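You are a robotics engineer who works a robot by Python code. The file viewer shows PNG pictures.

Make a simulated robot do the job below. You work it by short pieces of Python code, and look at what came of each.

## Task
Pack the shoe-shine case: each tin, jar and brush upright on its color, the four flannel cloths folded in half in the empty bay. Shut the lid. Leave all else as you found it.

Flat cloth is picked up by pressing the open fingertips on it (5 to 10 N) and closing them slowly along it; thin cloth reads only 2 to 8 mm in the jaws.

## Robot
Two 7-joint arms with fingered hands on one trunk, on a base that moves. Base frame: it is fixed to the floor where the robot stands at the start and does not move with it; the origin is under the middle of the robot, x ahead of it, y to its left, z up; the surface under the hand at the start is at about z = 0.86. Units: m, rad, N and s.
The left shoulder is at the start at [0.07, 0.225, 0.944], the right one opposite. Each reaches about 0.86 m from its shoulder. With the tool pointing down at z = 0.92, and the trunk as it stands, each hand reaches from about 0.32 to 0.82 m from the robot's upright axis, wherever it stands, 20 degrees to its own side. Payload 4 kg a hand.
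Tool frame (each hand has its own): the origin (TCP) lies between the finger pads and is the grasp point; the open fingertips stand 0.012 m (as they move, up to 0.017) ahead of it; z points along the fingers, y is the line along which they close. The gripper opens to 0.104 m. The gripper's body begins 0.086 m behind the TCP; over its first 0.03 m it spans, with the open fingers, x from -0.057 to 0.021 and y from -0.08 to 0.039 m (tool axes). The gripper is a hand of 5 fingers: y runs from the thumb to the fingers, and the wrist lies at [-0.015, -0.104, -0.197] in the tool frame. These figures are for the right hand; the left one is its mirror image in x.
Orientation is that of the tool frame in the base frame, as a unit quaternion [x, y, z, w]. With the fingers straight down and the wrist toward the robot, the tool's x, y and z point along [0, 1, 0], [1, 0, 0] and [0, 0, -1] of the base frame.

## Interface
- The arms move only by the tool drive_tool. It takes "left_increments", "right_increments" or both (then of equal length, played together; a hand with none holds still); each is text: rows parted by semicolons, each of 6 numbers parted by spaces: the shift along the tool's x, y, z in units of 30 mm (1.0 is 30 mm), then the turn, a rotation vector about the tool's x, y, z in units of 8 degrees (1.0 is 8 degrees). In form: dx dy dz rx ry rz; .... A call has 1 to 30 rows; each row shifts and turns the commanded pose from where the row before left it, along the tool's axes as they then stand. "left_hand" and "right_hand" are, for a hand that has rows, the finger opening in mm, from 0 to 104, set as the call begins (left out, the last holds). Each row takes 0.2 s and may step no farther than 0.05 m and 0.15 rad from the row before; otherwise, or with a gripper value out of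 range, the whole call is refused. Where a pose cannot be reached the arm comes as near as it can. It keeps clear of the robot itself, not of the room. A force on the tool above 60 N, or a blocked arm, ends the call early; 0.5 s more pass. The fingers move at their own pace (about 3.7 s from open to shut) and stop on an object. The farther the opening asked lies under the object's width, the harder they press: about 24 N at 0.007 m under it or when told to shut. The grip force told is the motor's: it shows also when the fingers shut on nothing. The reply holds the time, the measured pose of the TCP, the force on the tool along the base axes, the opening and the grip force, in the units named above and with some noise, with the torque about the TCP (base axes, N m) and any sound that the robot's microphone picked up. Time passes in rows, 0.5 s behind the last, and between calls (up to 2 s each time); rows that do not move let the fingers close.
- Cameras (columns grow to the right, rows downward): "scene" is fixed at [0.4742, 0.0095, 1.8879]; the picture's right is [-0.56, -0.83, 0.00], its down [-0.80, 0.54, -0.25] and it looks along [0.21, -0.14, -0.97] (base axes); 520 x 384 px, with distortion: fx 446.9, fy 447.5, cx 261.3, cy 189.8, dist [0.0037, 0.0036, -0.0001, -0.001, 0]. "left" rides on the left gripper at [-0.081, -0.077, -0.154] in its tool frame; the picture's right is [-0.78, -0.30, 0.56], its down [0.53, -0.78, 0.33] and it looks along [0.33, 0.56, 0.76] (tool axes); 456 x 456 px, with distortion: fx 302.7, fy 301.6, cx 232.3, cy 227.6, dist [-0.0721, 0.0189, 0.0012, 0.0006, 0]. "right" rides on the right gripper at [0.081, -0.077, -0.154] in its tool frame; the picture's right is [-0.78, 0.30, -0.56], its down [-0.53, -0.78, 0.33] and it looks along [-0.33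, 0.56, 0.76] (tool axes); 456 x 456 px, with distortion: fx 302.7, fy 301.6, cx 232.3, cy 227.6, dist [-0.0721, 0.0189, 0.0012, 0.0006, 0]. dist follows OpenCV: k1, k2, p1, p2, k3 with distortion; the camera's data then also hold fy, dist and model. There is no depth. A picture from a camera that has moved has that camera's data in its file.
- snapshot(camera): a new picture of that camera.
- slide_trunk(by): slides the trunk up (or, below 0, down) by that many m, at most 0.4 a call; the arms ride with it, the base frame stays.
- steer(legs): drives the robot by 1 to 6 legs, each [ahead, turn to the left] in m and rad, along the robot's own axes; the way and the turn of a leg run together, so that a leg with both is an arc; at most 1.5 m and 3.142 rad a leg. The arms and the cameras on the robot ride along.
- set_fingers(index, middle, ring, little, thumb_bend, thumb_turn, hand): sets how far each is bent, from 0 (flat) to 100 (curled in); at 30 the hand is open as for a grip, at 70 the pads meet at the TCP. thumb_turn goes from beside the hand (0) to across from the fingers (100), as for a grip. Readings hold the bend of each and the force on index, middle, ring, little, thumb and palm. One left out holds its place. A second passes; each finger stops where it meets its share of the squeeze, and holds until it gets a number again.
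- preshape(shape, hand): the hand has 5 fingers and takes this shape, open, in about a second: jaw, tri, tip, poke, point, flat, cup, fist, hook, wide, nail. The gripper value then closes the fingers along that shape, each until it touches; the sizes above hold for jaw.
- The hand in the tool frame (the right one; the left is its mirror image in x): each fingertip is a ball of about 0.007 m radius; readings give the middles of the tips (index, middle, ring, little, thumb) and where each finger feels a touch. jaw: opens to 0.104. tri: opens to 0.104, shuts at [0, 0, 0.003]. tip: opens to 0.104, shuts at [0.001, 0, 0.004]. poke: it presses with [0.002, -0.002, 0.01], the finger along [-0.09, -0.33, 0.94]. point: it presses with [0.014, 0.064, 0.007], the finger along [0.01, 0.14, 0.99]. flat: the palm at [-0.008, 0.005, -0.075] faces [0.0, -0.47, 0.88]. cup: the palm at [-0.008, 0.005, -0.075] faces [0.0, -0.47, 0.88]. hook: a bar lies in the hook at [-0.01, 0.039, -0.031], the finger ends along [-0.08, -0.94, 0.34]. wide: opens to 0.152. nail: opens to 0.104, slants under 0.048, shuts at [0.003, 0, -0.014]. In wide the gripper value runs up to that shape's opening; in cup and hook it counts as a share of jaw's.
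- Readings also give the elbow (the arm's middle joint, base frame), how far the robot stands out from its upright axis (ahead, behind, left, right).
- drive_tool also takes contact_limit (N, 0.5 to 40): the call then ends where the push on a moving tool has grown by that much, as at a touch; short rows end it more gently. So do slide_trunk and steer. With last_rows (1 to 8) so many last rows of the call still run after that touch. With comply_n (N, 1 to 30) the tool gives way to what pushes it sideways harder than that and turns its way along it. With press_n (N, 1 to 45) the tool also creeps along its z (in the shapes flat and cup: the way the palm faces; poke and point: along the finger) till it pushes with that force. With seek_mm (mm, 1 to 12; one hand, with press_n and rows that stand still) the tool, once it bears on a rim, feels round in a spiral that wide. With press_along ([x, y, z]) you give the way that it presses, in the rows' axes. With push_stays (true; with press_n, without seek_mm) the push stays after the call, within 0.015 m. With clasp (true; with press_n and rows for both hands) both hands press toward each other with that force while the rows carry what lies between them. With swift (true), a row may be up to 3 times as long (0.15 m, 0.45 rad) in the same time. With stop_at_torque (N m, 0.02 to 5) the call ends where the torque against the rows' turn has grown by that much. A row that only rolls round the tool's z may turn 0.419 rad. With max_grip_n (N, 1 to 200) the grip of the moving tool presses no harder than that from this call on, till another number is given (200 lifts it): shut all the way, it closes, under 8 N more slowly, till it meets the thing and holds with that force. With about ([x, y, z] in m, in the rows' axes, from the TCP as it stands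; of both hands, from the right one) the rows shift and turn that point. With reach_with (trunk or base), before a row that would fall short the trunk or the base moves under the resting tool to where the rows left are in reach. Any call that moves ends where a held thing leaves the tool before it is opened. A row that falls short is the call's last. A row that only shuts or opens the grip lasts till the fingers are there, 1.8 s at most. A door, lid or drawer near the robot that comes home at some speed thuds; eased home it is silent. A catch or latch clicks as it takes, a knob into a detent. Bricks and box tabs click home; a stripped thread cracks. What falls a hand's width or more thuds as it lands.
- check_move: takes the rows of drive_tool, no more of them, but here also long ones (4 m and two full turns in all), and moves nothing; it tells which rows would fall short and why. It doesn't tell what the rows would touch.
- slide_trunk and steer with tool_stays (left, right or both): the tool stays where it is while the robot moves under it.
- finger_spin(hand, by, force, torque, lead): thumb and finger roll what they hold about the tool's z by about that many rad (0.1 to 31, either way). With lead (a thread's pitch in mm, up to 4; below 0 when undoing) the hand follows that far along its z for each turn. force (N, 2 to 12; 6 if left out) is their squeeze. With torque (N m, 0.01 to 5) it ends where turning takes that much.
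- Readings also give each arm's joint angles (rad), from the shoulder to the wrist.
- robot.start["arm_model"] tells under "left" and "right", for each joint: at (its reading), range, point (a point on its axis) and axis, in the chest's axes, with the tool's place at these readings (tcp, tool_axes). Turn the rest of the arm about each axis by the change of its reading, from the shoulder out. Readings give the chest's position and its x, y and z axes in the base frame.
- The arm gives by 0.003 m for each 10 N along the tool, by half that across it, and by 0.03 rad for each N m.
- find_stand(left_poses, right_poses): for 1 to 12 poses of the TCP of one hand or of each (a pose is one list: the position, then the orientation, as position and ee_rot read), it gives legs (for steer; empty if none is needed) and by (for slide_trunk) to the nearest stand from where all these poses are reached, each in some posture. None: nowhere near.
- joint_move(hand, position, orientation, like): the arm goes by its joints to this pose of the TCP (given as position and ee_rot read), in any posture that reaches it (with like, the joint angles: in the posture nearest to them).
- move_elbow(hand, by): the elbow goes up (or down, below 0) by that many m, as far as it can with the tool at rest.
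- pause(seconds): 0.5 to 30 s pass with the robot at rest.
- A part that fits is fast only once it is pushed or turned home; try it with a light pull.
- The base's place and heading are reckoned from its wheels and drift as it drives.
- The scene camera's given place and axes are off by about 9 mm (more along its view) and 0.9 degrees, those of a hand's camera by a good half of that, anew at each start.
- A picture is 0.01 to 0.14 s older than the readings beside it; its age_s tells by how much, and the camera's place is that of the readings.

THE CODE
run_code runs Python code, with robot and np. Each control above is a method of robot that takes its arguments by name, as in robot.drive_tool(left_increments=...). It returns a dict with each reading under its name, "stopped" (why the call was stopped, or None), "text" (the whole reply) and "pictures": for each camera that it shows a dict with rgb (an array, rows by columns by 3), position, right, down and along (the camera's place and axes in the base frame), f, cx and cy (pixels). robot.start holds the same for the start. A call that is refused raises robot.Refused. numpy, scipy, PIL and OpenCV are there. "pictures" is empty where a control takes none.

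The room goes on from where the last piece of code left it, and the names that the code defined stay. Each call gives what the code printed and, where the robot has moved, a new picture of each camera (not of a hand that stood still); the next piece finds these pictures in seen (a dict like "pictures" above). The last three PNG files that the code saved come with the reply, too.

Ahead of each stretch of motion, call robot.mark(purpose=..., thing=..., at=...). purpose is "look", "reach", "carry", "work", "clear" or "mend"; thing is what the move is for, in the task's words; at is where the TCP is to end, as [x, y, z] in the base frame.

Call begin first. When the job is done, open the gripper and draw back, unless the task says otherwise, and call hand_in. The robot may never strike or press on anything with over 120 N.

Request:
begin()

```text
The code runs in /workdir/runs/start0.
clock: 0.0
left_position: [0.5361, 0.1857, 1.2272]
left_ee_rot: [0.707, 0.708, -0.001, -0.001]
left_ft_force: [0.0, 0.0, 0.0]
left_moment: [0.0, 0.0, 0.0]
left_gripper_width: 0.1037
left_grasp_force: 0.1
left_shape: jaw
left_bend: [30.0, 30.0, 30.0, 30.0, 30.0, 97.0]
left_finger forces: [0.0, 0.1, 0.1, 0.0, 0.1, 0.0]
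left_fingertips: [[-0.0062, 0.0577, 0.0041], [0.0104, 0.0587, 0.0036], [0.028, 0.0604, 0.0], [0.0432, 0.057, -0.0192], [0.0001, -0.0586, 0.0022]]
left_joint angles: [2.623, 0.339, -1.902, 0.826, 1.977, -1.698, 0.45]
left_elbow: [0.233, 0.317, 1.216]
right_position: [0.4913, -0.2701, 1.1646]
right_ee_rot: [0.707, 0.707, -0.001, -0.001]
right_ft_force: [0.0, 0.0, 0.0]
right_moment: [0.0, 0.0, 0.0]
right_gripper_width: 0.1037
right_grasp_force: 0.1
right_shape: jaw
right_bend: [30.0, 30.0, 30.0, 30.0, 30.0, 97.0]
right_finger forces: [0.0, 0.0, 0.1, 0.0, 0.0, 0.0]
right_fingertips: [[0.0061, 0.0581, 0.0029], [-0.0114, 0.0595, 0.0046], [-0.0284, 0.0587, 0.0006], [-0.0432, 0.0567, -0.0194], [0.0, -0.0583, 0.0021]]
right_joint angles: [-0.583, 2.388, 1.461, 1.332, 1.785, -1.752, 0.585]
right_elbow: [0.212, -0.436, 1.155]
trunk travel left (down, up): [-0.439, 0.501]
robot x, y, heading: [-0.0017, -0.0004, -0.0]
stands out: [0.61, 0.27, 0.39, 0.51]
chest position: [0.0002, -0.0001, 0.9437]
chest axes: [[1.0, 0.0, -0.0002], [0.0, 1.0, 0.0001], [0.0002, -0.0001, 1.0]]
at 0 s; pictures: scene, right, left
```

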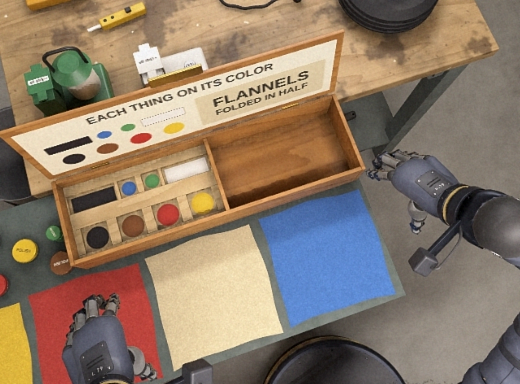

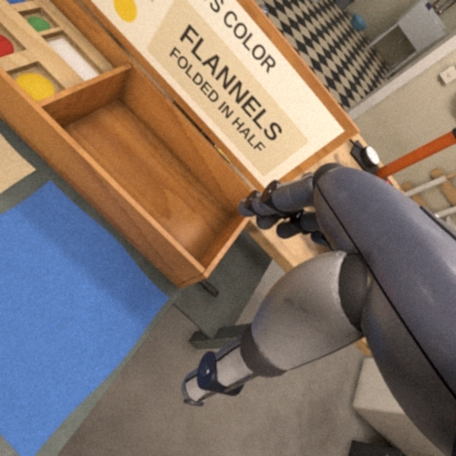

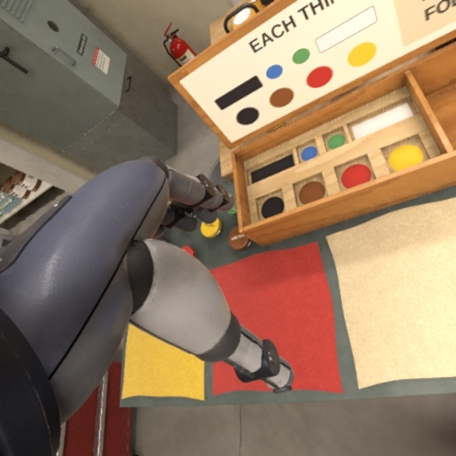

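```python
from PIL import Image
import cv2
S=robot.start
print(S.keys())
for k,v in S['pictures'].items():
    print(k,{a:(b if a!='rgb' else b.shape) for a,b in v.items()})
def save(p,name,scale=3,crop=None):
    im=Image.fromarray(np.asarray(p['rgb']).astype(np.uint8))
    if crop: im=im.crop(crop)
    im=im.resize((int(im.width*scale),int(im.height*scale)),Image.LANCZOS); im.save(name)
for k in ['scene','left','right']: save(S['pictures'][k],k+'0.png',3 if k=='scene' else 2.5)
print(S['arm_model'])
```

```text
dict_keys(['stopped', 'text', 'clock', 'left_position', 'left_ee_rot', 'left_ft_force', 'left_moment', 'left_gripper_width', 'left_grasp_force', 'left_shape', 'left_bend', 'left_finger forces', 'left_fingertips', 'left_joint angles', 'left_elbow', 'right_position', 'right_ee_rot', 'right_ft_force', 'right_moment', 'right_gripper_width', 'right_grasp_force', 'right_shape', 'right_bend', 'right_finger forces', 'right_fingertips', 'right_joint angles', 'right_elbow', 'trunk travel left (down, up)', 'robot x, y, heading', 'stands out', 'chest position', 'chest axes', 'pictures', 'arm_model'])
scene {'position': array([0.4742, 0.0095, 1.8879]), 'right': array([-0.5604, -0.8282,  0.    ]), 'down': array([-0.8014,  0.5423, -0.2525]), 'along': array([ 0.2092, -0.1415, -0.9676]), 'f': 446.9, 'cx': 261.3, 'cy': 189.8, 'fy': 447.5, 'dist': array([ 0.0037,  0.0036, -0.0001, -0.001 ,  0.    ]), 'model': 'radial', 'age_s': 0.027, 'rgb': (384, 520, 3)}
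right {'position': array([ 0.4138, -0.1887,  1.3191]), 'right': array([ 0.2961, -0.7768,  0.5557]), 'down': array([-0.7774, -0.5341, -0.3322]), 'along': array([ 0.555 , -0.3336, -0.7621]), 'f': 302.7, 'cx': 232.3, 'cy': 227.6, 'fy': 301.6, 'dist': array([-0.0721,  0.0189,  0.0012,  0.0006,  0.    ]), 'model': 'radial', 'age_s': 0.05, 'rgb': (456, 456, 3)}
left {'position': array([0.46  , 0.1042, 1.3818]), 'right': array([-0.2959, -0.7761, -0.5567]), 'down': array([-0.7784,  0.5337, -0.3304]), 'along': array([ 0.5537,  0.3356, -0.7621]), 'f': 302.7, 'cx': 232.3, 'cy': 227.6, 'fy': 301.6, 'dist': array([-0.0721,  0.0189,  0.0012,  0.0006,  0.    ]), 'model': 'radial', 'age_s': 0.023, 'rgb': (456, 456, 3)}
{'left': {'at': [2.62375, 0.33859, -1.90223, 0.82519, 1.97728, -1.69873, 0.4496], 'range': [[-1.15192, 2.96706], [-0.40143, 2.56563], [-2.56563, 2.56563], [0.03491, 2.51327], [-2.86234, 2.86234], [-2.00713, 2.00713], [-3.00197, 3.00197]], 'point': [[0.0698, 0.1551, 0.0001], [0.0698, 0.2251, 0.0001], [0.116, 0.2579, 0.0812], [0.2326, 0.3168, 0.2728], [0.2969, 0.2912, 0.3466], [0.4315, 0.2006, 0.4812], [0.4645, 0.2007, 0.4372]], 'axis': [[0.0, -1.0, 0.0001], [-0.869, 0.0, 0.4948], [-0.4667, -0.3322, -0.8196], [0.7682, 0.307, -0.5619], [-0.6386, 0.4298, -0.6383], [-0.3456, -0.9013, -0.2611], [-0.6004, -0.0014, 0.7997]], 'slides': [False, False, False, False, False, False, False], 'tcp': [0.5357, 0.1858, 0.2837], 'tool_axes': [[-0.0021, 1.0, 0.0002], [1.0, 0.0021, -0.0017], [-0.0017, 0.0002, -1.0]]}, 'right': {'at': [-0.58259, 2.38778, 1.46171, 1.33151, 1.7846, -1.75249, 0.58434], 'range': [[-1.15192, 2.96706], [-0.40143, 2.56563], [-2.56563, 2.56563], [0.03491, 2.51327], [-2.86234, 2.86234], [-2.00713, 2.00713], [-3.00197, 3.00197]], 'point': [[0.0698, -0.1549, 0.0001], [0.0698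, -0.2249, 0.0001], [0.1095, -0.2927, 0.0604], [0.2115, -0.4363, 0.2112], [0.2713, -0.3993, 0.2839], [0.3866, -0.285, 0.4184], [0.4197, -0.285, 0.3745]], 'axis': [[0.0, -1.0, 0.0001], [-0.8351, 0.0, 0.55], [0.401, -0.6843, 0.609], [-0.7892, 0.0794, 0.609], [0.5469, 0.5419, 0.6381], [0.4405, -0.8345, 0.3312], [0.6014, 0.0003, -0.799]], 'slides': [False, False, False, False, False, False, False], 'tcp': [0.491, -0.2699, 0.2212], 'tool_axes': [[0.0003, 1.0, 0.0006], [1.0, -0.0003, -0.0006], [-0.0006, 0.0006, -1.0]]}}
at 0 s; pictures: scene0.png, left0.png, right0.png
```

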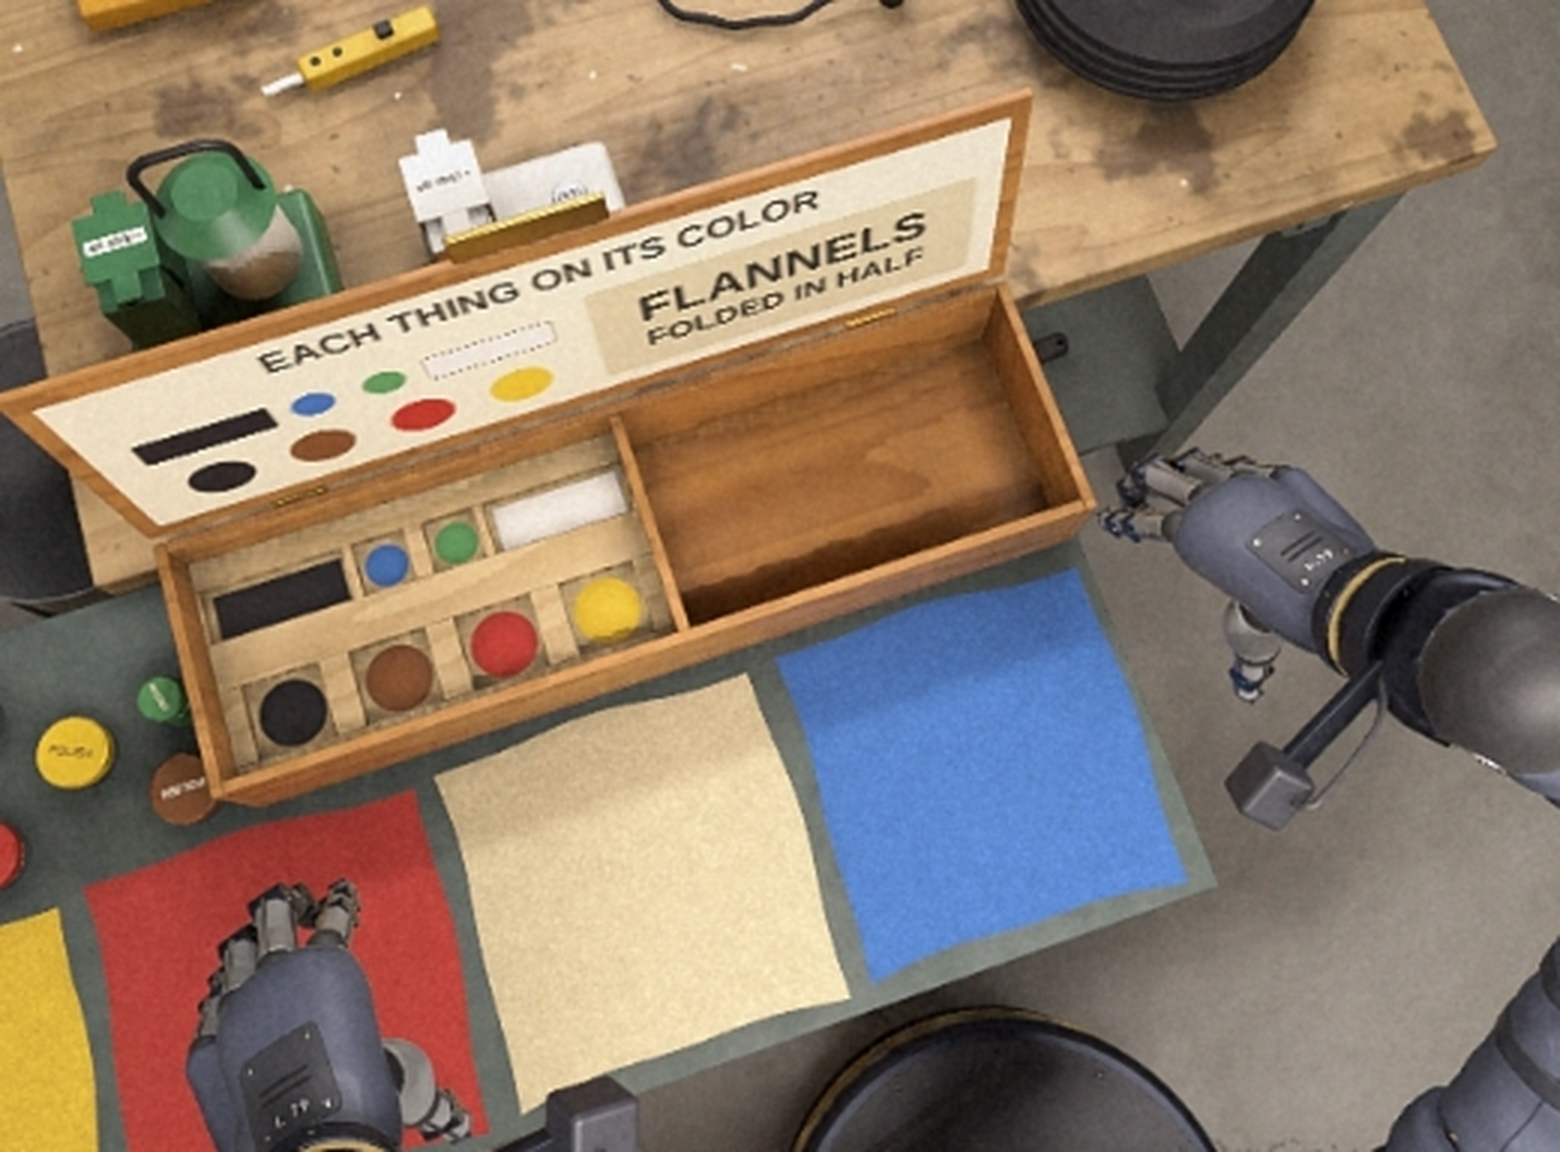

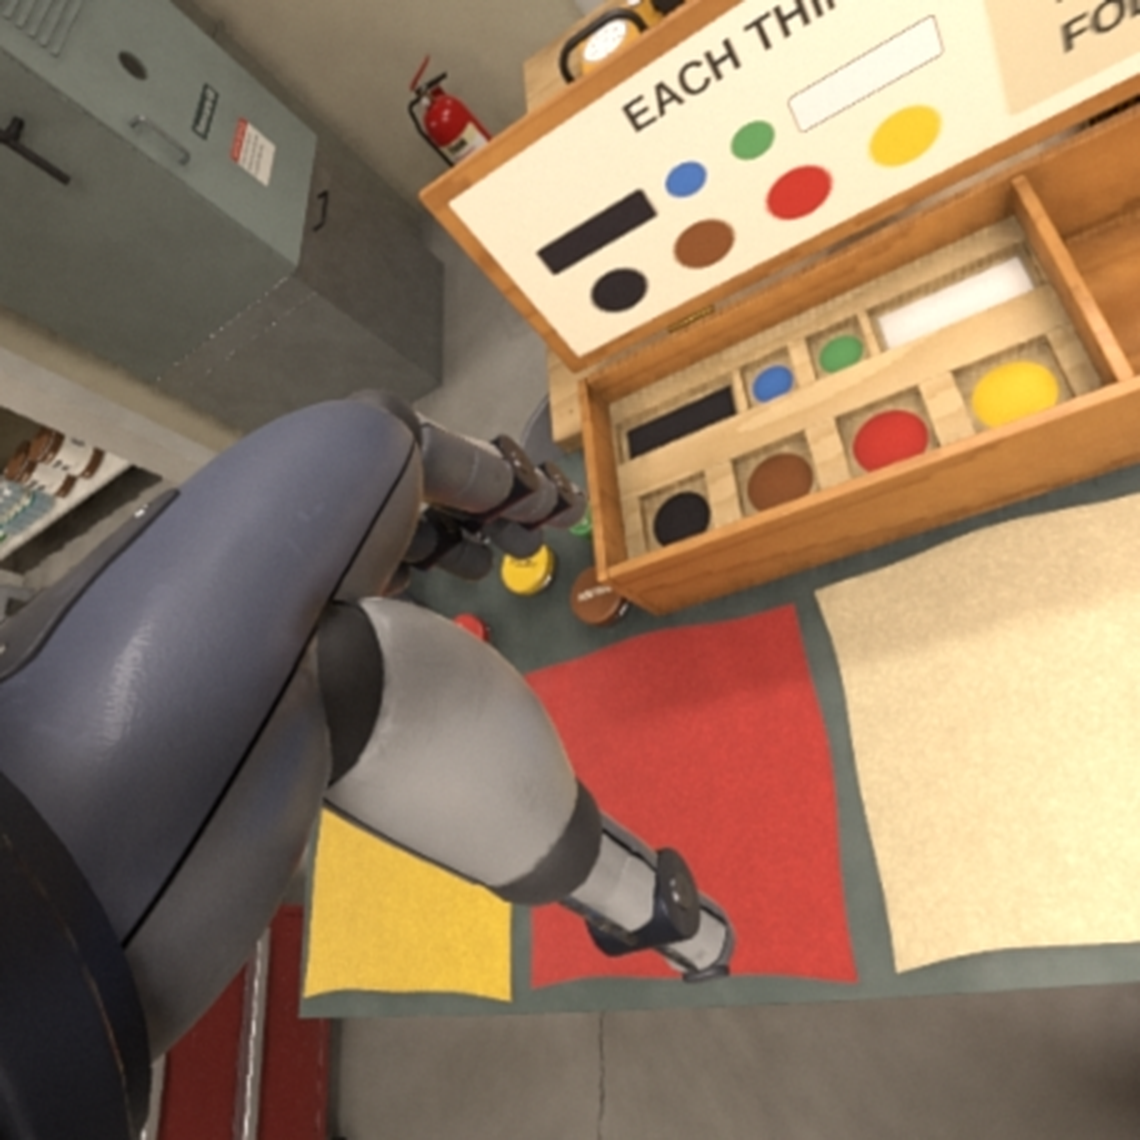

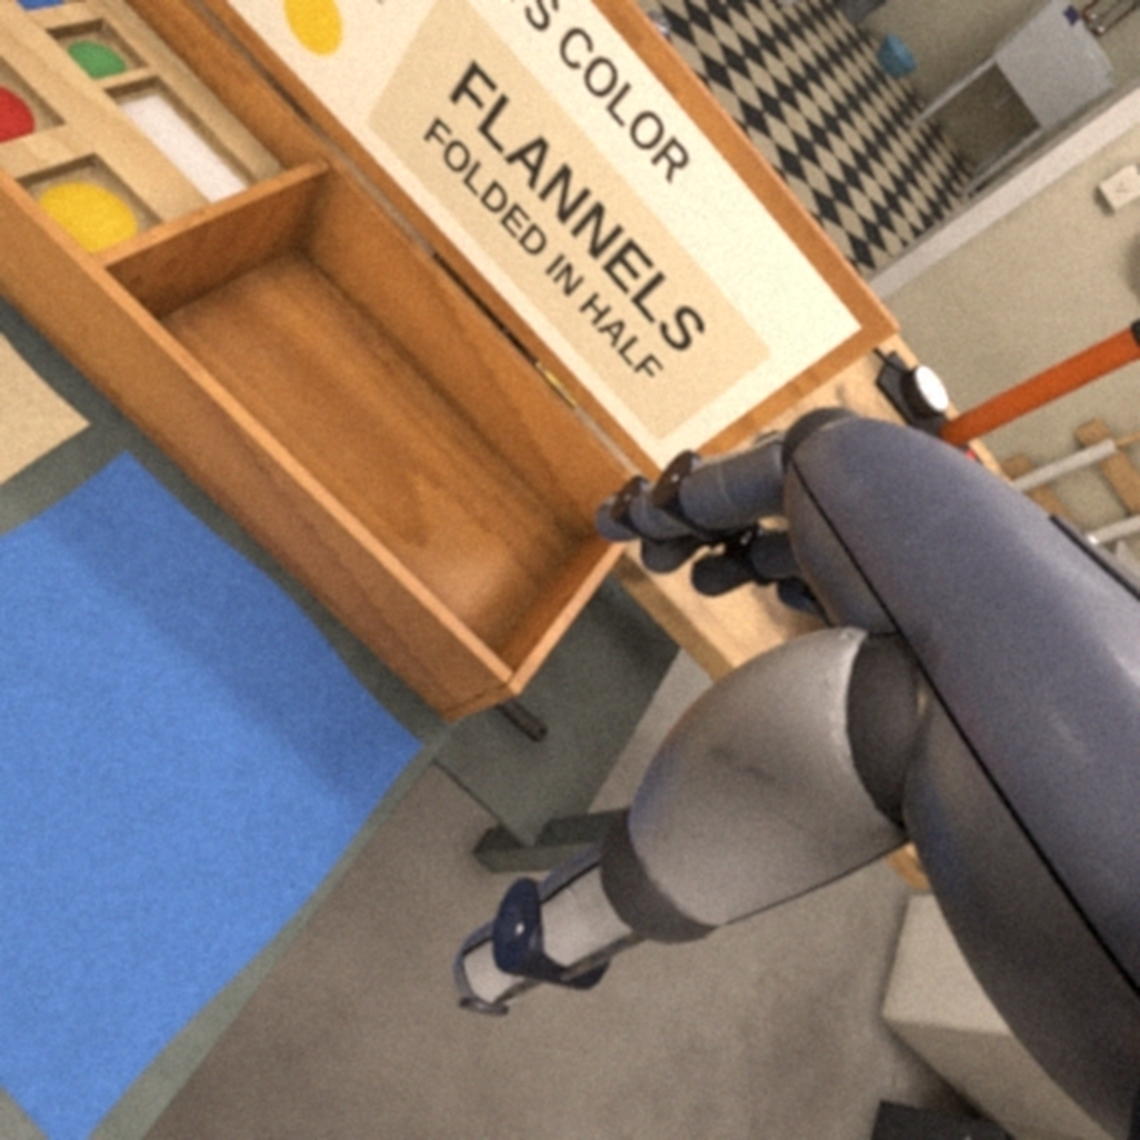

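```python
from scipy.spatial.transform import Rotation as Rot
np.set_printoptions(precision=4,suppress=True,linewidth=160)
def Kd(p):
    return np.array([[p['f'],0,p['cx']],[0,p.get('fy',p['f']),p['cy']],[0,0,1.]]),np.array(p['dist'],float)
def Rc(p):
    R=np.array([p['right'],p['down'],p['along']]).T
    u,s,vt=np.linalg.svd(R); return u@vt
def ray(p,uv):
    K,d=Kd(p)
    n=cv2.undistortPoints(np.array([[uv]],float),K,d)[0,0]
    v=Rc(p)@np.array([n[0],n[1],1.]); return np.array(p['position'],float),v/np.linalg.norm(v)
def onz(p,uv,z):
    o,v=ray(p,uv); return o+v*(z-o[2])/v[2]
def proj(p,X):
    K,d=Kd(p); X=np.atleast_2d(np.array(X,float))
    Xc=(X-p['position'])@Rc(p)
    return cv2.projectPoints(Xc,np.zeros(3),np.zeros(3),K,d)[0][:,0]
def tri(obs):
    A=np.zeros((3,3));b=np.zeros(3);rs=[]
    for p,uv in obs:
        o,v=ray(p,uv);M=np.eye(3)-np.outer(v,v);A+=M;b+=M@o;rs.append((o,M))
    X=np.linalg.solve(A,b)
    return X,[round(float(np.linalg.norm(M@(X-o))),4) for o,M in rs]
P0=S['pictures'];sc,lf,rt=P0['scene'],P0['left'],P0['right']
def s3(u,v,k=3): return ((u+.5)/k-.5,(v+.5)/k-.5)
def s25(u,v): return s3(u,v,2.5)
pts={
'case FL top':[(sc,s3(217,797)),(lf,s25(601,579))],
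'case BL top':[(sc,s3(157,546)),(lf,s25(580,382))],
'case FR top':[(sc,s3(1094,508)),(rt,s25(514,690))],
'div back top':[(sc,s3(616,419)),(lf,s25(1019,179)),(rt,s25(323,167))],
'div front top':[(sc,s3(684,628)),(lf,s25(1126,378)),(rt,s25(104,262))],
'lid TL':[(sc,s3(-5,392)),(lf,s25(420,195))],
'lid TR':[(sc,s3(1031,92)),(rt,s25(898,328))],
'yellow dot':[(sc,s3(608,608)),(lf,s25(1015,394)),(rt,s25(88,217))],
'red dot':[(sc,s3(504,643)),(lf,s25(891,441))],
'brown dot':[(sc,s3(399,677)),(lf,s25(780,482))],
'black dot':[(sc,s3(293,712)),(lf,s25(682,518))],
'blue dot':[(sc,s3(387,565)),(lf,s25(773,383))],
'green dot':[(sc,s3(456,542)),(lf,s25(841,353)),(rt,s25(97,60))],
'red cloth BR':[(sc,s3(416,791)),(lf,s25(795,604))],
'cream BL':[(sc,s3(436,776)),(lf,s25(815,591))],
'cream FL':[(sc,s3(521,1113)),(lf,s25(897,972))],
'red FR':[(sc,s3(489,1133)),(lf,s25(857,982))],
'cream BR':[(sc,s3(747,674)),(rt,s25(90,424))],
'blue BL':[(sc,s3(777,659)),(rt,s25(128,452))],
'blue BR':[(sc,s3(1076,568)),(rt,s25(422,744))],
'yellow tin':[(sc,s3(73,753)),(lf,s25(526,570))],
'brown tin':[(sc,s3(184,790)),(lf,s25(596,598))],
'bay floor BL':[(sc,s3(640,470)),(rt,s25(298,248))],
}
for k,o in pts.items(): print(k,*tri(o))
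```

```text
case FL top [0.7688 0.2916 0.9321] [0.0017, 0.0017]
case BL top [0.9553 0.2409 0.9335] [0.0021, 0.0021]
case FR top [ 0.5902 -0.3428  0.942 ] [0.0016, 0.0016]
div back top [ 0.8325 -0.0855  0.9563] [0.0084, 0.0059, 0.0088]
div front top [ 0.6734 -0.0432  0.956 ] [0.0072, 0.0044, 0.0058]
lid TL [0.9952 0.2288 1.1326] [0.0013, 0.0013]
lid TR [ 0.8061 -0.3982  1.1454] [0.0038, 0.0038]
yellow dot [ 0.7236 -0.0058  0.9171] [0.01, 0.0053, 0.0094]
red dot [0.7597 0.0672 0.8906] [0.0049, 0.0049]
brown dot [0.7845 0.1472 0.8854] [0.0041, 0.0041]
black dot [0.807 0.227 0.885] [0.0033, 0.0033]
blue dot [0.8632 0.1105 0.8913] [0.0041, 0.0041]
green dot [0.8297 0.0615 0.9175] [0.0105, 0.0067, 0.011]
red cloth BR [0.7162 0.1897 0.8313] [0.0032, 0.0032]
cream BL [0.7176 0.1713 0.8302] [0.003, 0.003]
cream FL [0.4644 0.3027 0.5848] [0.0046, 0.0046]
red FR [0.4673 0.3039 0.7107] [0.0039, 0.0039]
cream BR [ 0.6393 -0.0657  0.8592] [0.0064, 0.0064]
blue BL [ 0.6364 -0.0915  0.8593] [0.0062, 0.0062]
blue BR [ 0.5702 -0.3377  0.8396] [0.0022, 0.0022]
yellow tin [0.8867 0.3951 0.8467] [0.0005, 0.0005]
brown tin [0.8139 0.337  0.8461] [0.0003, 0.0003]
bay floor BL [ 0.8208 -0.0868  0.8878] [0.0015, 0.0015]
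at 0 s; pictures: none, as the robot has not moved
```

```python
def stack(cam,n=6):
    ps=[robot.snapshot(camera=cam)['pictures'][cam] for i in range(n)]
    p=dict(ps[-1]); p['rgb']=np.mean([np.asarray(q['rgb'],float) for q in ps],0); return p
r=robot.snapshot(camera='scene'); print(r.keys()); print(r['text'])
sc=stack('scene');lf=stack('left');rt=stack('right')
def zoom(p,name,box,k):
    x0,y0,x1,y1=box
    im=np.clip(np.asarray(p['rgb'],float),0,255).astype(np.uint8)[y0:y1,x0:x1]
    im=cv2.resize(im,None,fx=k,fy=k,interpolation=cv2.INTER_CUBIC)
    im=np.ascontiguousarray(im)
    st=10 if k>=6 else 20
    for x in range((x0+st-1)//st*st,x1,st):
        X=int((x-x0+.5)*k); cv2.line(im,(X,0),(X,8),(255,255,255),1); cv2.putText(im,str(x),(X-12,20),0,.4,(0,255,255),1)
    for y in range((y0+st-1)//st*st,y1,st):
        Y=int((y-y0+.5)*k); cv2.line(im,(0,Y),(8,Y),(255,255,255),1); cv2.putText(im,str(y),(10,Y+4),0,.4,(0,255,255),1)
    Image.fromarray(im).save(name)
zoom(sc,'a.png',(0,160,200,384),6)
zoom(lf,'b.png',(160,130,360,300),6)
print(r['clock'] if 'clock' in r else None)
```

```text
dict_keys(['stopped', 'text', 'taken', 'pictures'])
taken
None
at 0 s; pictures: a.png, b.png
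```

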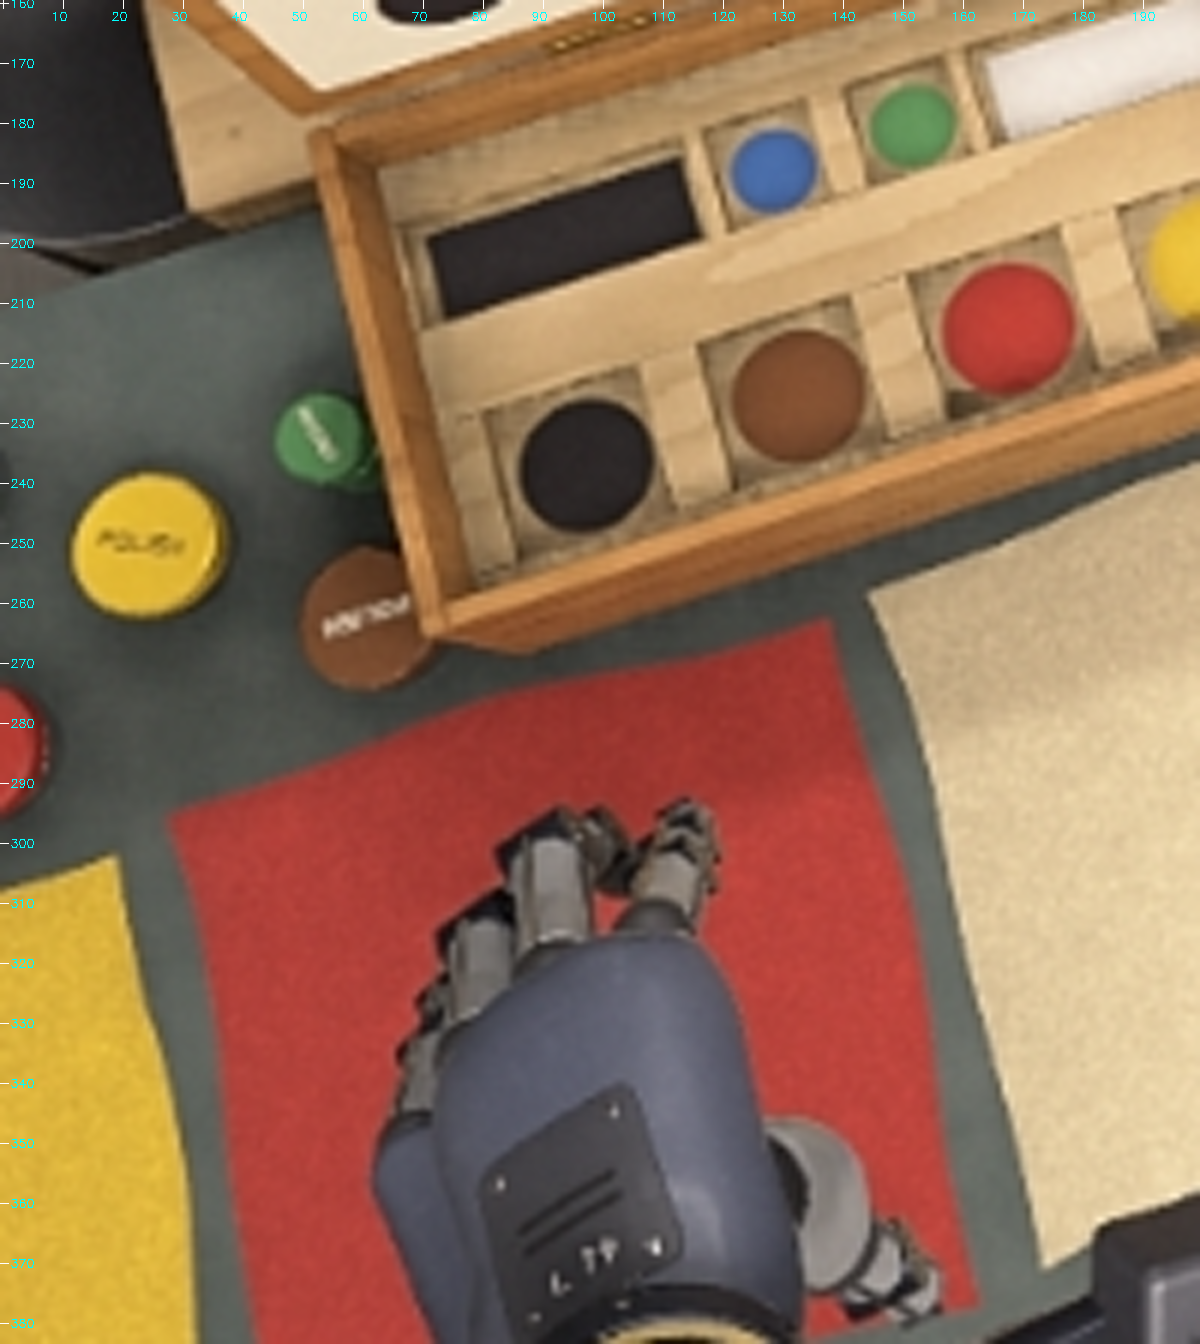

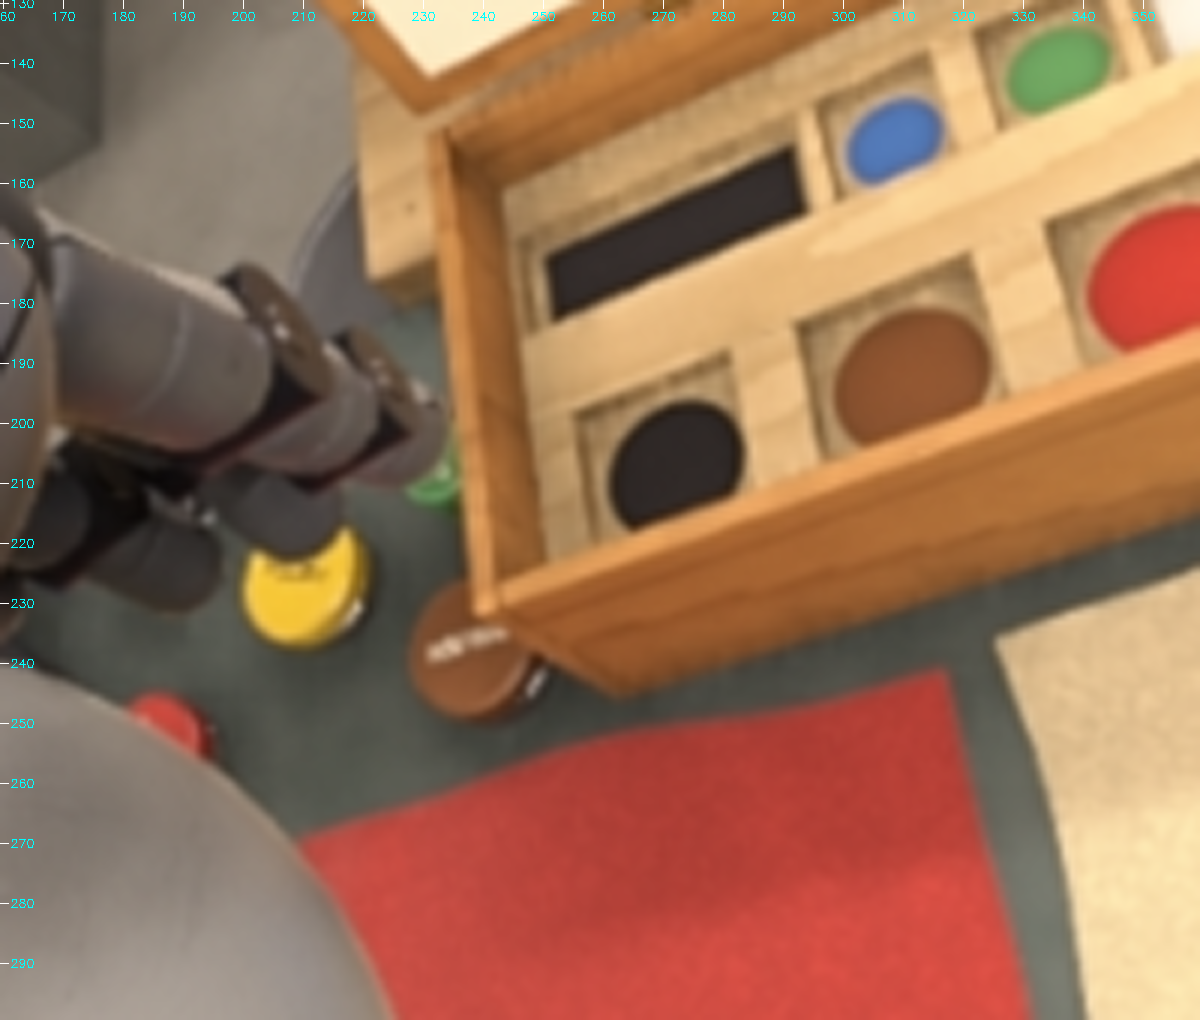

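```python
zoom(sc,'a.png',(180,80,420,340),5)
zoom(lf,'b.png',(156,0,456,200),5)
zoom(rt,'c.png',(0,0,370,310),4)
```

```text
at 0 s; pictures: a.png, b.png, c.png
```

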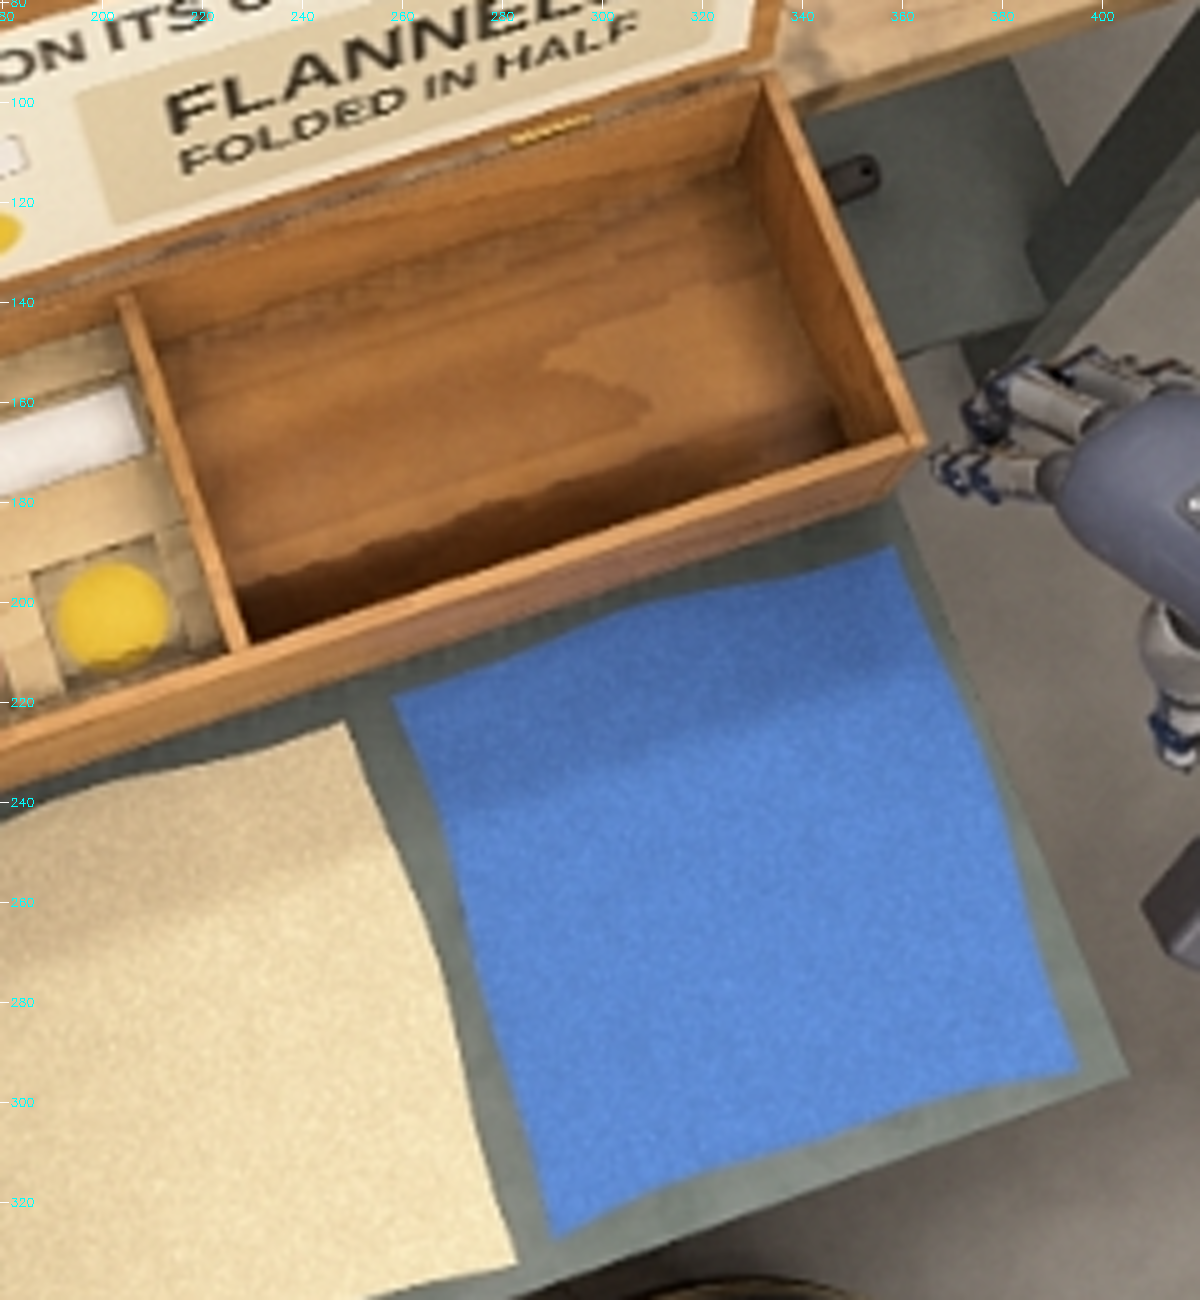

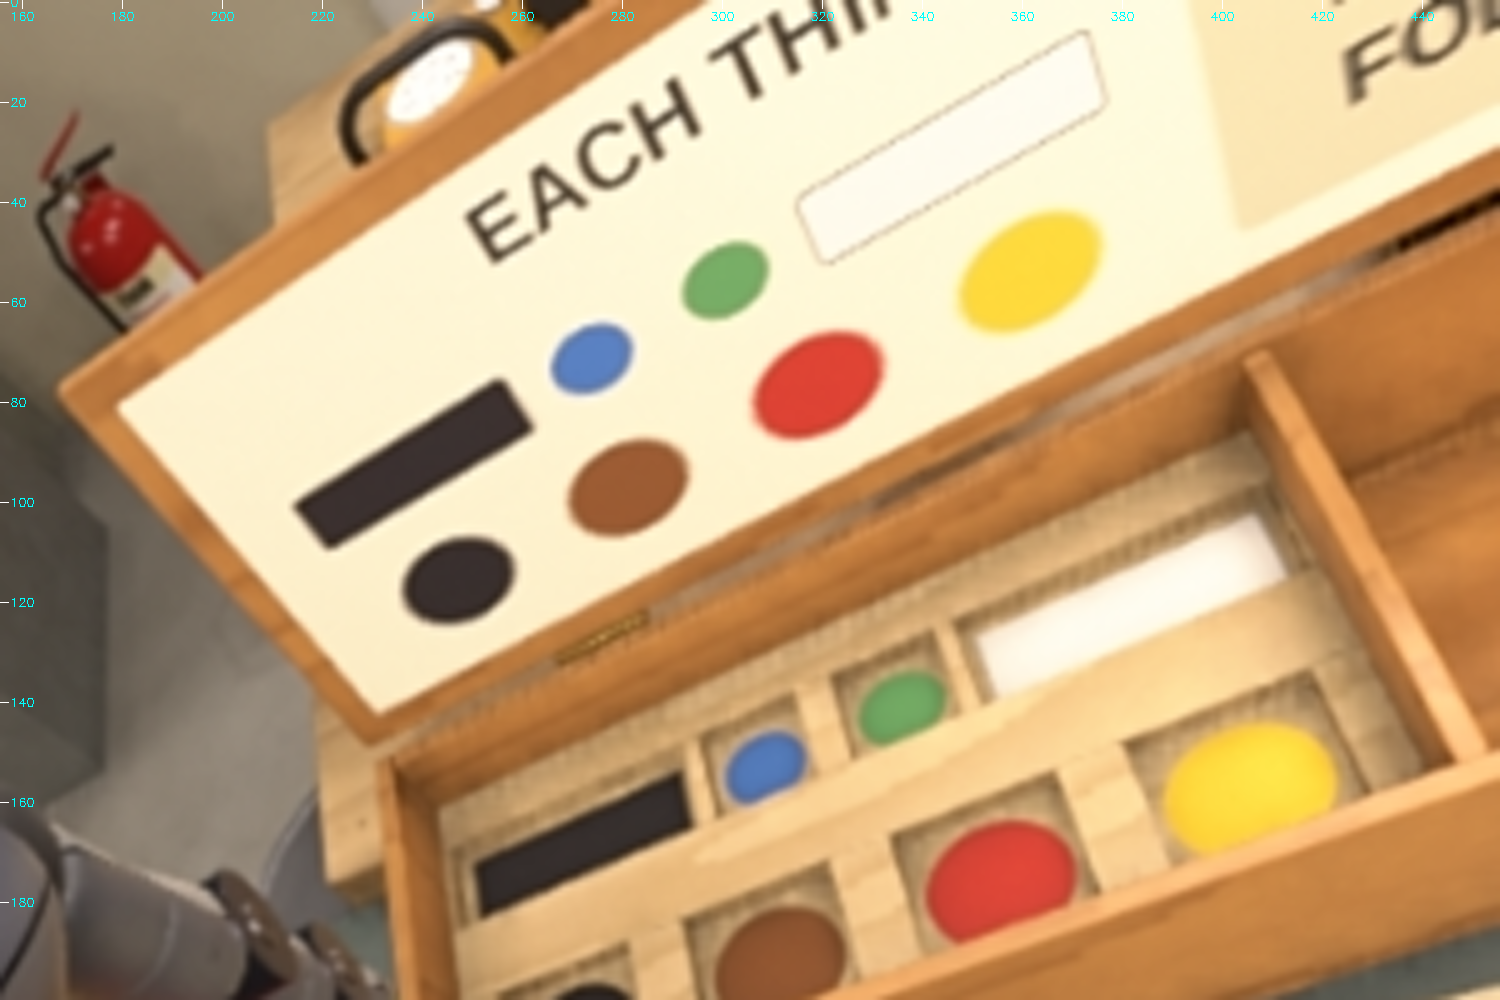

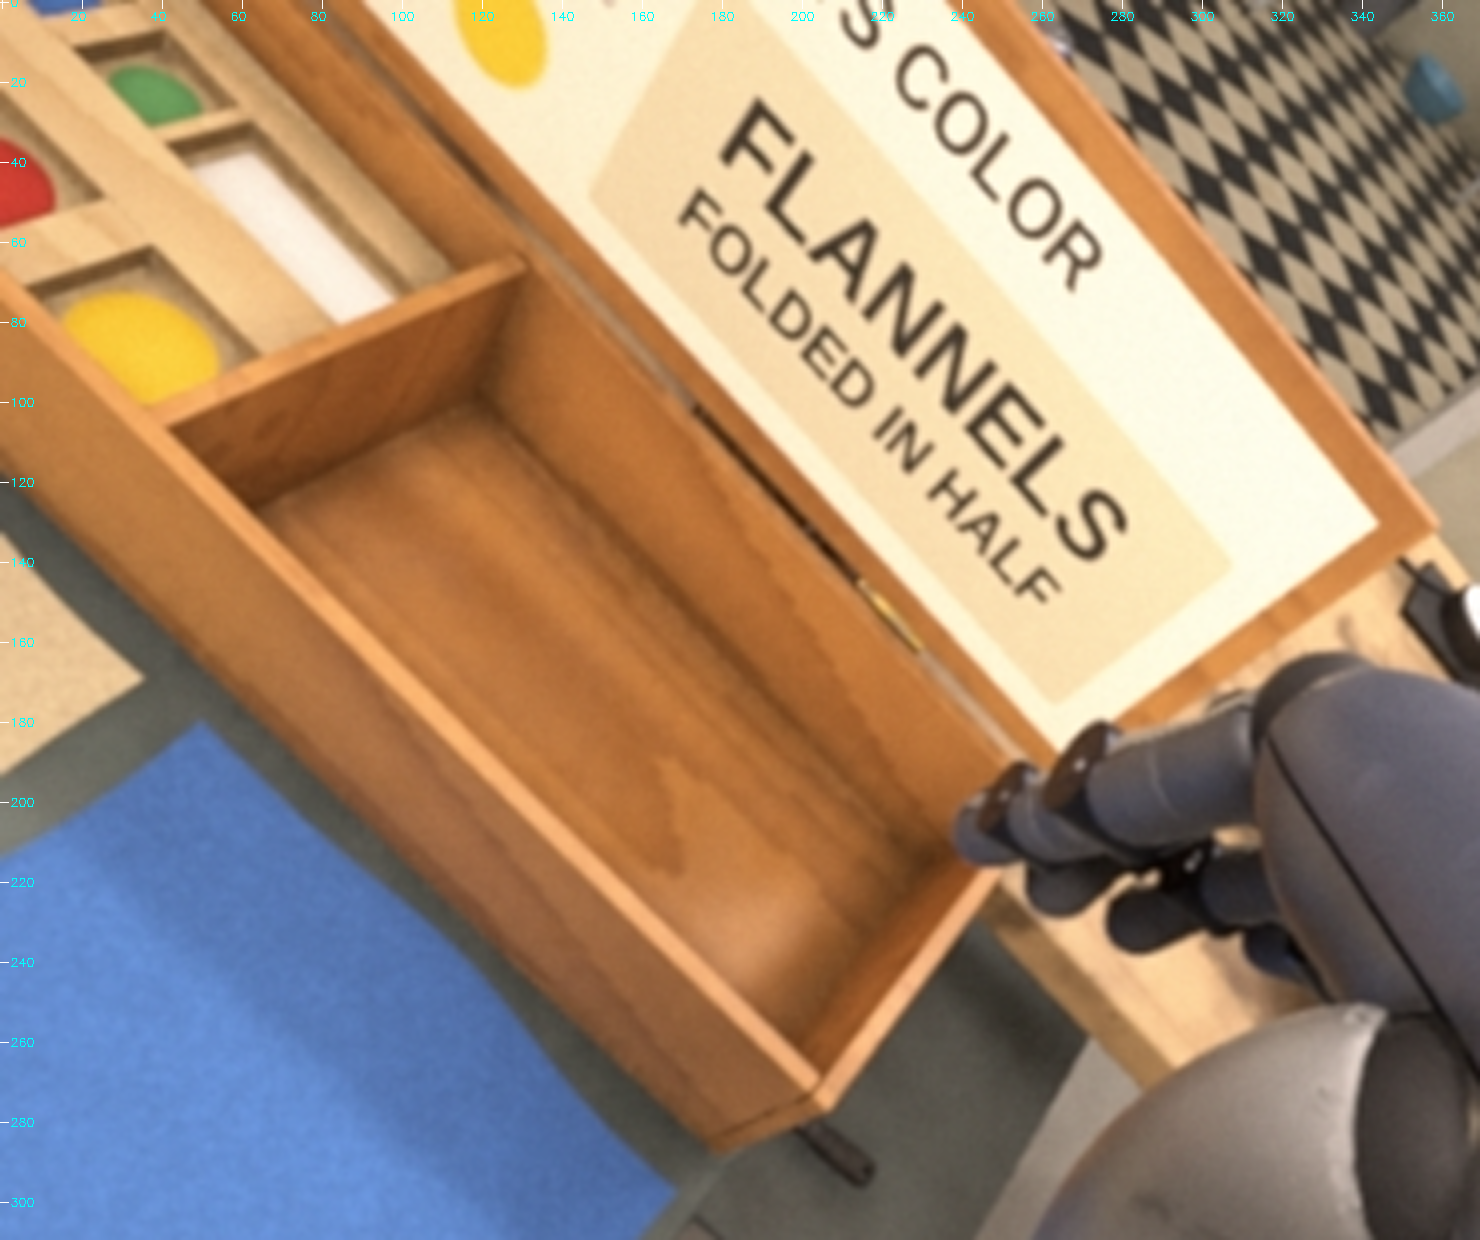

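```python
from scipy.optimize import least_squares
def Z(x0,y0,k): return lambda X,Y:(x0+(X+.5)/k-.5,y0+(Y+.5)/k-.5)
A1=Z(0,160,6);B1=Z(160,130,6);A2=Z(180,80,5);B2=Z(156,0,5);C=Z(0,0,4)
OB={
'FLt':dict(s=A1(424,638),l=B1(476,617)),'BLt':dict(s=A1(309,133),l=B1(427,133)),'FLb':dict(s=A1(522,657),l=B1(620,698)),
'redBR':dict(s=A1(831,618),l=B1(947,667)),'crBL':dict(s=A1(867,593),l=B1(995,638)),
'crFL':dict(s=A1(1043,1271),l=s25(897,972)),'redFR':dict(s=A1(982,1306),l=s25(857,982)),
'cardBL':dict(s=A1(316,91),l=B1(431,78)),
'pkBL':dict(s=A1(482,413),l=B1(575,412)),'pkBR':dict(s=A1(638,364),l=B1(730,349)),
'pbBL':dict(s=A1(697,343),l=B1(795,322)),'pbBR':dict(s=A1(850,295),l=B1(972,251)),
'prBL':dict(s=A1(907,275),l=B1(1044,222)),'prBR':dict(s=A1(1061,228),l=B2(1057,768),r=C(106,197)),
'pyBL':dict(s=A1(1116,207),l=B2(1124,741),r=C(152,244)),'pyBR':dict(s=A2(153,535),l=B2(1313,672)),
'kBL':dict(s=A1(426,238),l=B1(545,257)),'kBR':dict(s=A1(682,157),l=B1(796,145)),
'wBL':dict(s=A1(983,58),l=B2(974,631),r=C(252,148)),'wBR':dict(s=A2(126,385),l=B2(1256,513)),
'FRt':dict(s=A2(929,444),r=C(829,1112)),'FRb':dict(s=A2(893,494),r=C(722,1155)),
'divB':dict(s=A2(125,294),l=B2(1256,353),r=C(520,260)),'divFR':dict(s=A2(249,647),r=C(168,428)),
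'crBR':dict(s=A2(344,719),r=C(146,679)),'blBL':dict(s=A2(391,697),r=C(201,719)),'blBR':dict(s=A2(893,545),r=C(678,1191)),
'beigeBL':dict(s=A2(113,226),l=B2(1241,232),r=C(587,194)),'beigeTR':dict(s=s3(975,178),r=C(1234,567)),
'cardTR':dict(s=s3(1011,119),r=C(1379,523)),'cardTL':dict(s=s3(31,410),l=B2(117,406)),
'Lk':dict(s=s3(221,477),l=B2(458,580)),'Lb':dict(s=s3(322,445),l=B2(628,487)),'Lr':dict(s=s3(423,414),l=B2(818,384)),
'Ly':dict(s=s3(521,383),l=B2(1030,271)),'Lbl':dict(s=s3(313,404),l=B2(592,358)),'Lg':dict(s=s3(384,383),l=B2(725,280)),
'lidTR':dict(s=s3(1031,92),r=C(1440,524)),
}
groups={'cloth':['redBR','crBL','crFL','redFR','crBR','blBL','blBR'],'top':['FLt','BLt','FRt','divB','divFR'],'bot':['FLb','FRb'],
'tray':['pkBL','pkBR','pbBL','pbBR','prBL','prBR','pyBL','pyBR'],'mark':['kBL','kBR','wBL','wBR']}
def adj(p,e):
    q=dict(p);R=Rc(p);q['position']=np.array(p['position'])+R@e[:3];R2=R@Rot.from_rotvec(e[3:]).as_matrix()
    q['right'],q['down'],q['along']=R2.T;return q
cams={'s':sc,'l':lf,'r':rt};names=list(OB)
X0=np.array([tri([(cams[c],uv) for c,uv in OB[n].items()])[0] for n in names])
def res(x,full=False):
    E=x[:18].reshape(3,6);X=x[18:].reshape(-1,3);cs={c:adj(cams[c],E[i]) for i,c in enumerate('slr')};r=[]
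    for n,Xn in zip(names,X):
        for c,uv in OB[n].items():
            e=(proj(cs[c],Xn)[0]-uv)/0.5; r+=list(e)
            if full and np.abs(e).max()>1.5: print(n,c,e*.5)
    for g,ns in groups.items():
        z=np.array([X[names.index(n),2] for n in ns]); r+=list((z-z.mean())/0.0007)
    r+=list(E[0]/np.array([.005,.005,.009,.009,.009,.009]))
    for i in (1,2): r+=list(E[i]/np.array([.003,.003,.005,.005,.005,.005]))
    return np.array(r)
sol=least_squares(res,np.r_[np.zeros(18),X0.ravel()],loss='soft_l1',x_scale=0.01)
res(sol.x,True);E=sol.x[:18].reshape(3,6);print(E);XX=dict(zip(names,sol.x[18:].reshape(-1,3)))
d=XX['FLt']-XX['FRt'];TH=np.arctan2(-d[0],d[1]);print('heading',np.degrees(TH),np.linalg.norm(d))
def T(X): 
    X=np.array(X,float);c,s=np.cos(TH),np.sin(TH);return np.array([c*X[0]+s*X[1],-s*X[0]+c*X[1],X[2]])
for n in names: print(n,XX[n],T(XX[n]))
```

```text
FRb s [-1.1015  0.2411]
[[ 0.0046  0.0001  0.0064 -0.007   0.0013 -0.0077]
 [-0.0021  0.0011 -0.0014 -0.0034 -0.0004 -0.0064]
 [ 0.0006 -0.0004  0.0044 -0.0066  0.0081  0.0126]]
heading -14.934624219634381 0.6484106612571879
FLt [0.7487 0.2851 0.9586] [0.6499 0.4684 0.9586]
BLt [0.9294 0.2364 0.9587] [0.8371 0.4679 0.9587]
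FLb [0.7477 0.2836 0.8731] [0.6493 0.4667 0.8731]
redBR [0.6976 0.1829 0.8707] [0.6269 0.3565 0.8707]
crBL [0.6979 0.1665 0.8707] [0.6314 0.3408 0.8707]
crFL [0.4579 0.2332 0.8707] [0.3823 0.3434 0.8707]
redFR [0.4604 0.2577 0.8707] [0.3784 0.3676 0.8707]
cardBL [0.9333 0.2228 0.9748] [0.8443 0.4558 0.9748]
pkBL [0.8178 0.2405 0.9254] [0.7282 0.4432 0.9254]
pkBR [0.8029 0.1858 0.9255] [0.7279 0.3865 0.9255]
pbBL [0.7976 0.1643 0.9254] [0.7284 0.3644 0.9254]
pbBR [0.7826 0.1095 0.9255] [0.728  0.3075 0.9255]
prBL [0.7773 0.0884 0.9254] [0.7282 0.2858 0.9254]
prBR [0.7619 0.0332 0.9256] [0.7276 0.2284 0.9256]
pyBL [0.7567 0.0121 0.9254] [0.728  0.2067 0.9254]
pyBR [ 0.7405 -0.0422  0.9253] [0.7264 0.1501 0.9253]
kBL [0.8903 0.2295 0.9157] [0.8011 0.4512 0.9157]
kBR [0.8651 0.1365 0.9157] [0.8007 0.3548 0.9157]
wBL [0.8371 0.0238 0.916 ] [0.8027 0.2387 0.916 ]
wBR [ 0.8108 -0.0688  0.9157] [0.8012 0.1425 0.9157]
FRt [ 0.5816 -0.3414  0.9586] [ 0.6499 -0.18    0.9586]
FRb [ 0.5819 -0.3416  0.8731] [ 0.6503 -0.1801  0.8731]
divB [ 0.8315 -0.0878  0.9585] [0.8261 0.1295 0.9585]
divFR [ 0.6691 -0.0498  0.9584] [0.6594 0.1243 0.9584]
crBR [ 0.6344 -0.0717  0.8706] [0.6314 0.0942 0.8706]
blBL [ 0.6316 -0.0945  0.8708] [0.6346 0.0715 0.8708]
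blBR [ 0.5614 -0.3306  0.8707] [ 0.6277 -0.1748  0.8707]
beigeBL [ 0.8473 -0.0971  0.9913] [0.8437 0.1246 0.9913]
beigeTR [ 0.7923 -0.3626  1.0856] [ 0.859  -0.1461  1.0856]
cardTR [ 0.7934 -0.3822  1.1352] [ 0.8651 -0.1648  1.1352]
cardTL [0.9574 0.2143 1.1333] [0.8698 0.4538 1.1333]
Lk [0.9203 0.1622 1.0137] [0.8474 0.3939 1.0137]
Lb [0.9031 0.0944 1.0128] [0.8483 0.324  1.0128]
Lr [0.8846 0.0262 1.013 ] [0.848  0.2533 1.013 ]
Ly [ 0.8672 -0.0418  1.0121] [0.8487 0.1831 1.0121]
Lbl [0.9071 0.081  1.0613] [0.8556 0.312  1.0613]
Lg [0.8943 0.0356 1.0617] [0.8549 0.2648 1.0617]
lidTR [ 0.7959 -0.3969  1.1488] [ 0.8713 -0.1783  1.1488]
at 0 s; pictures: none, as the robot has not moved
```

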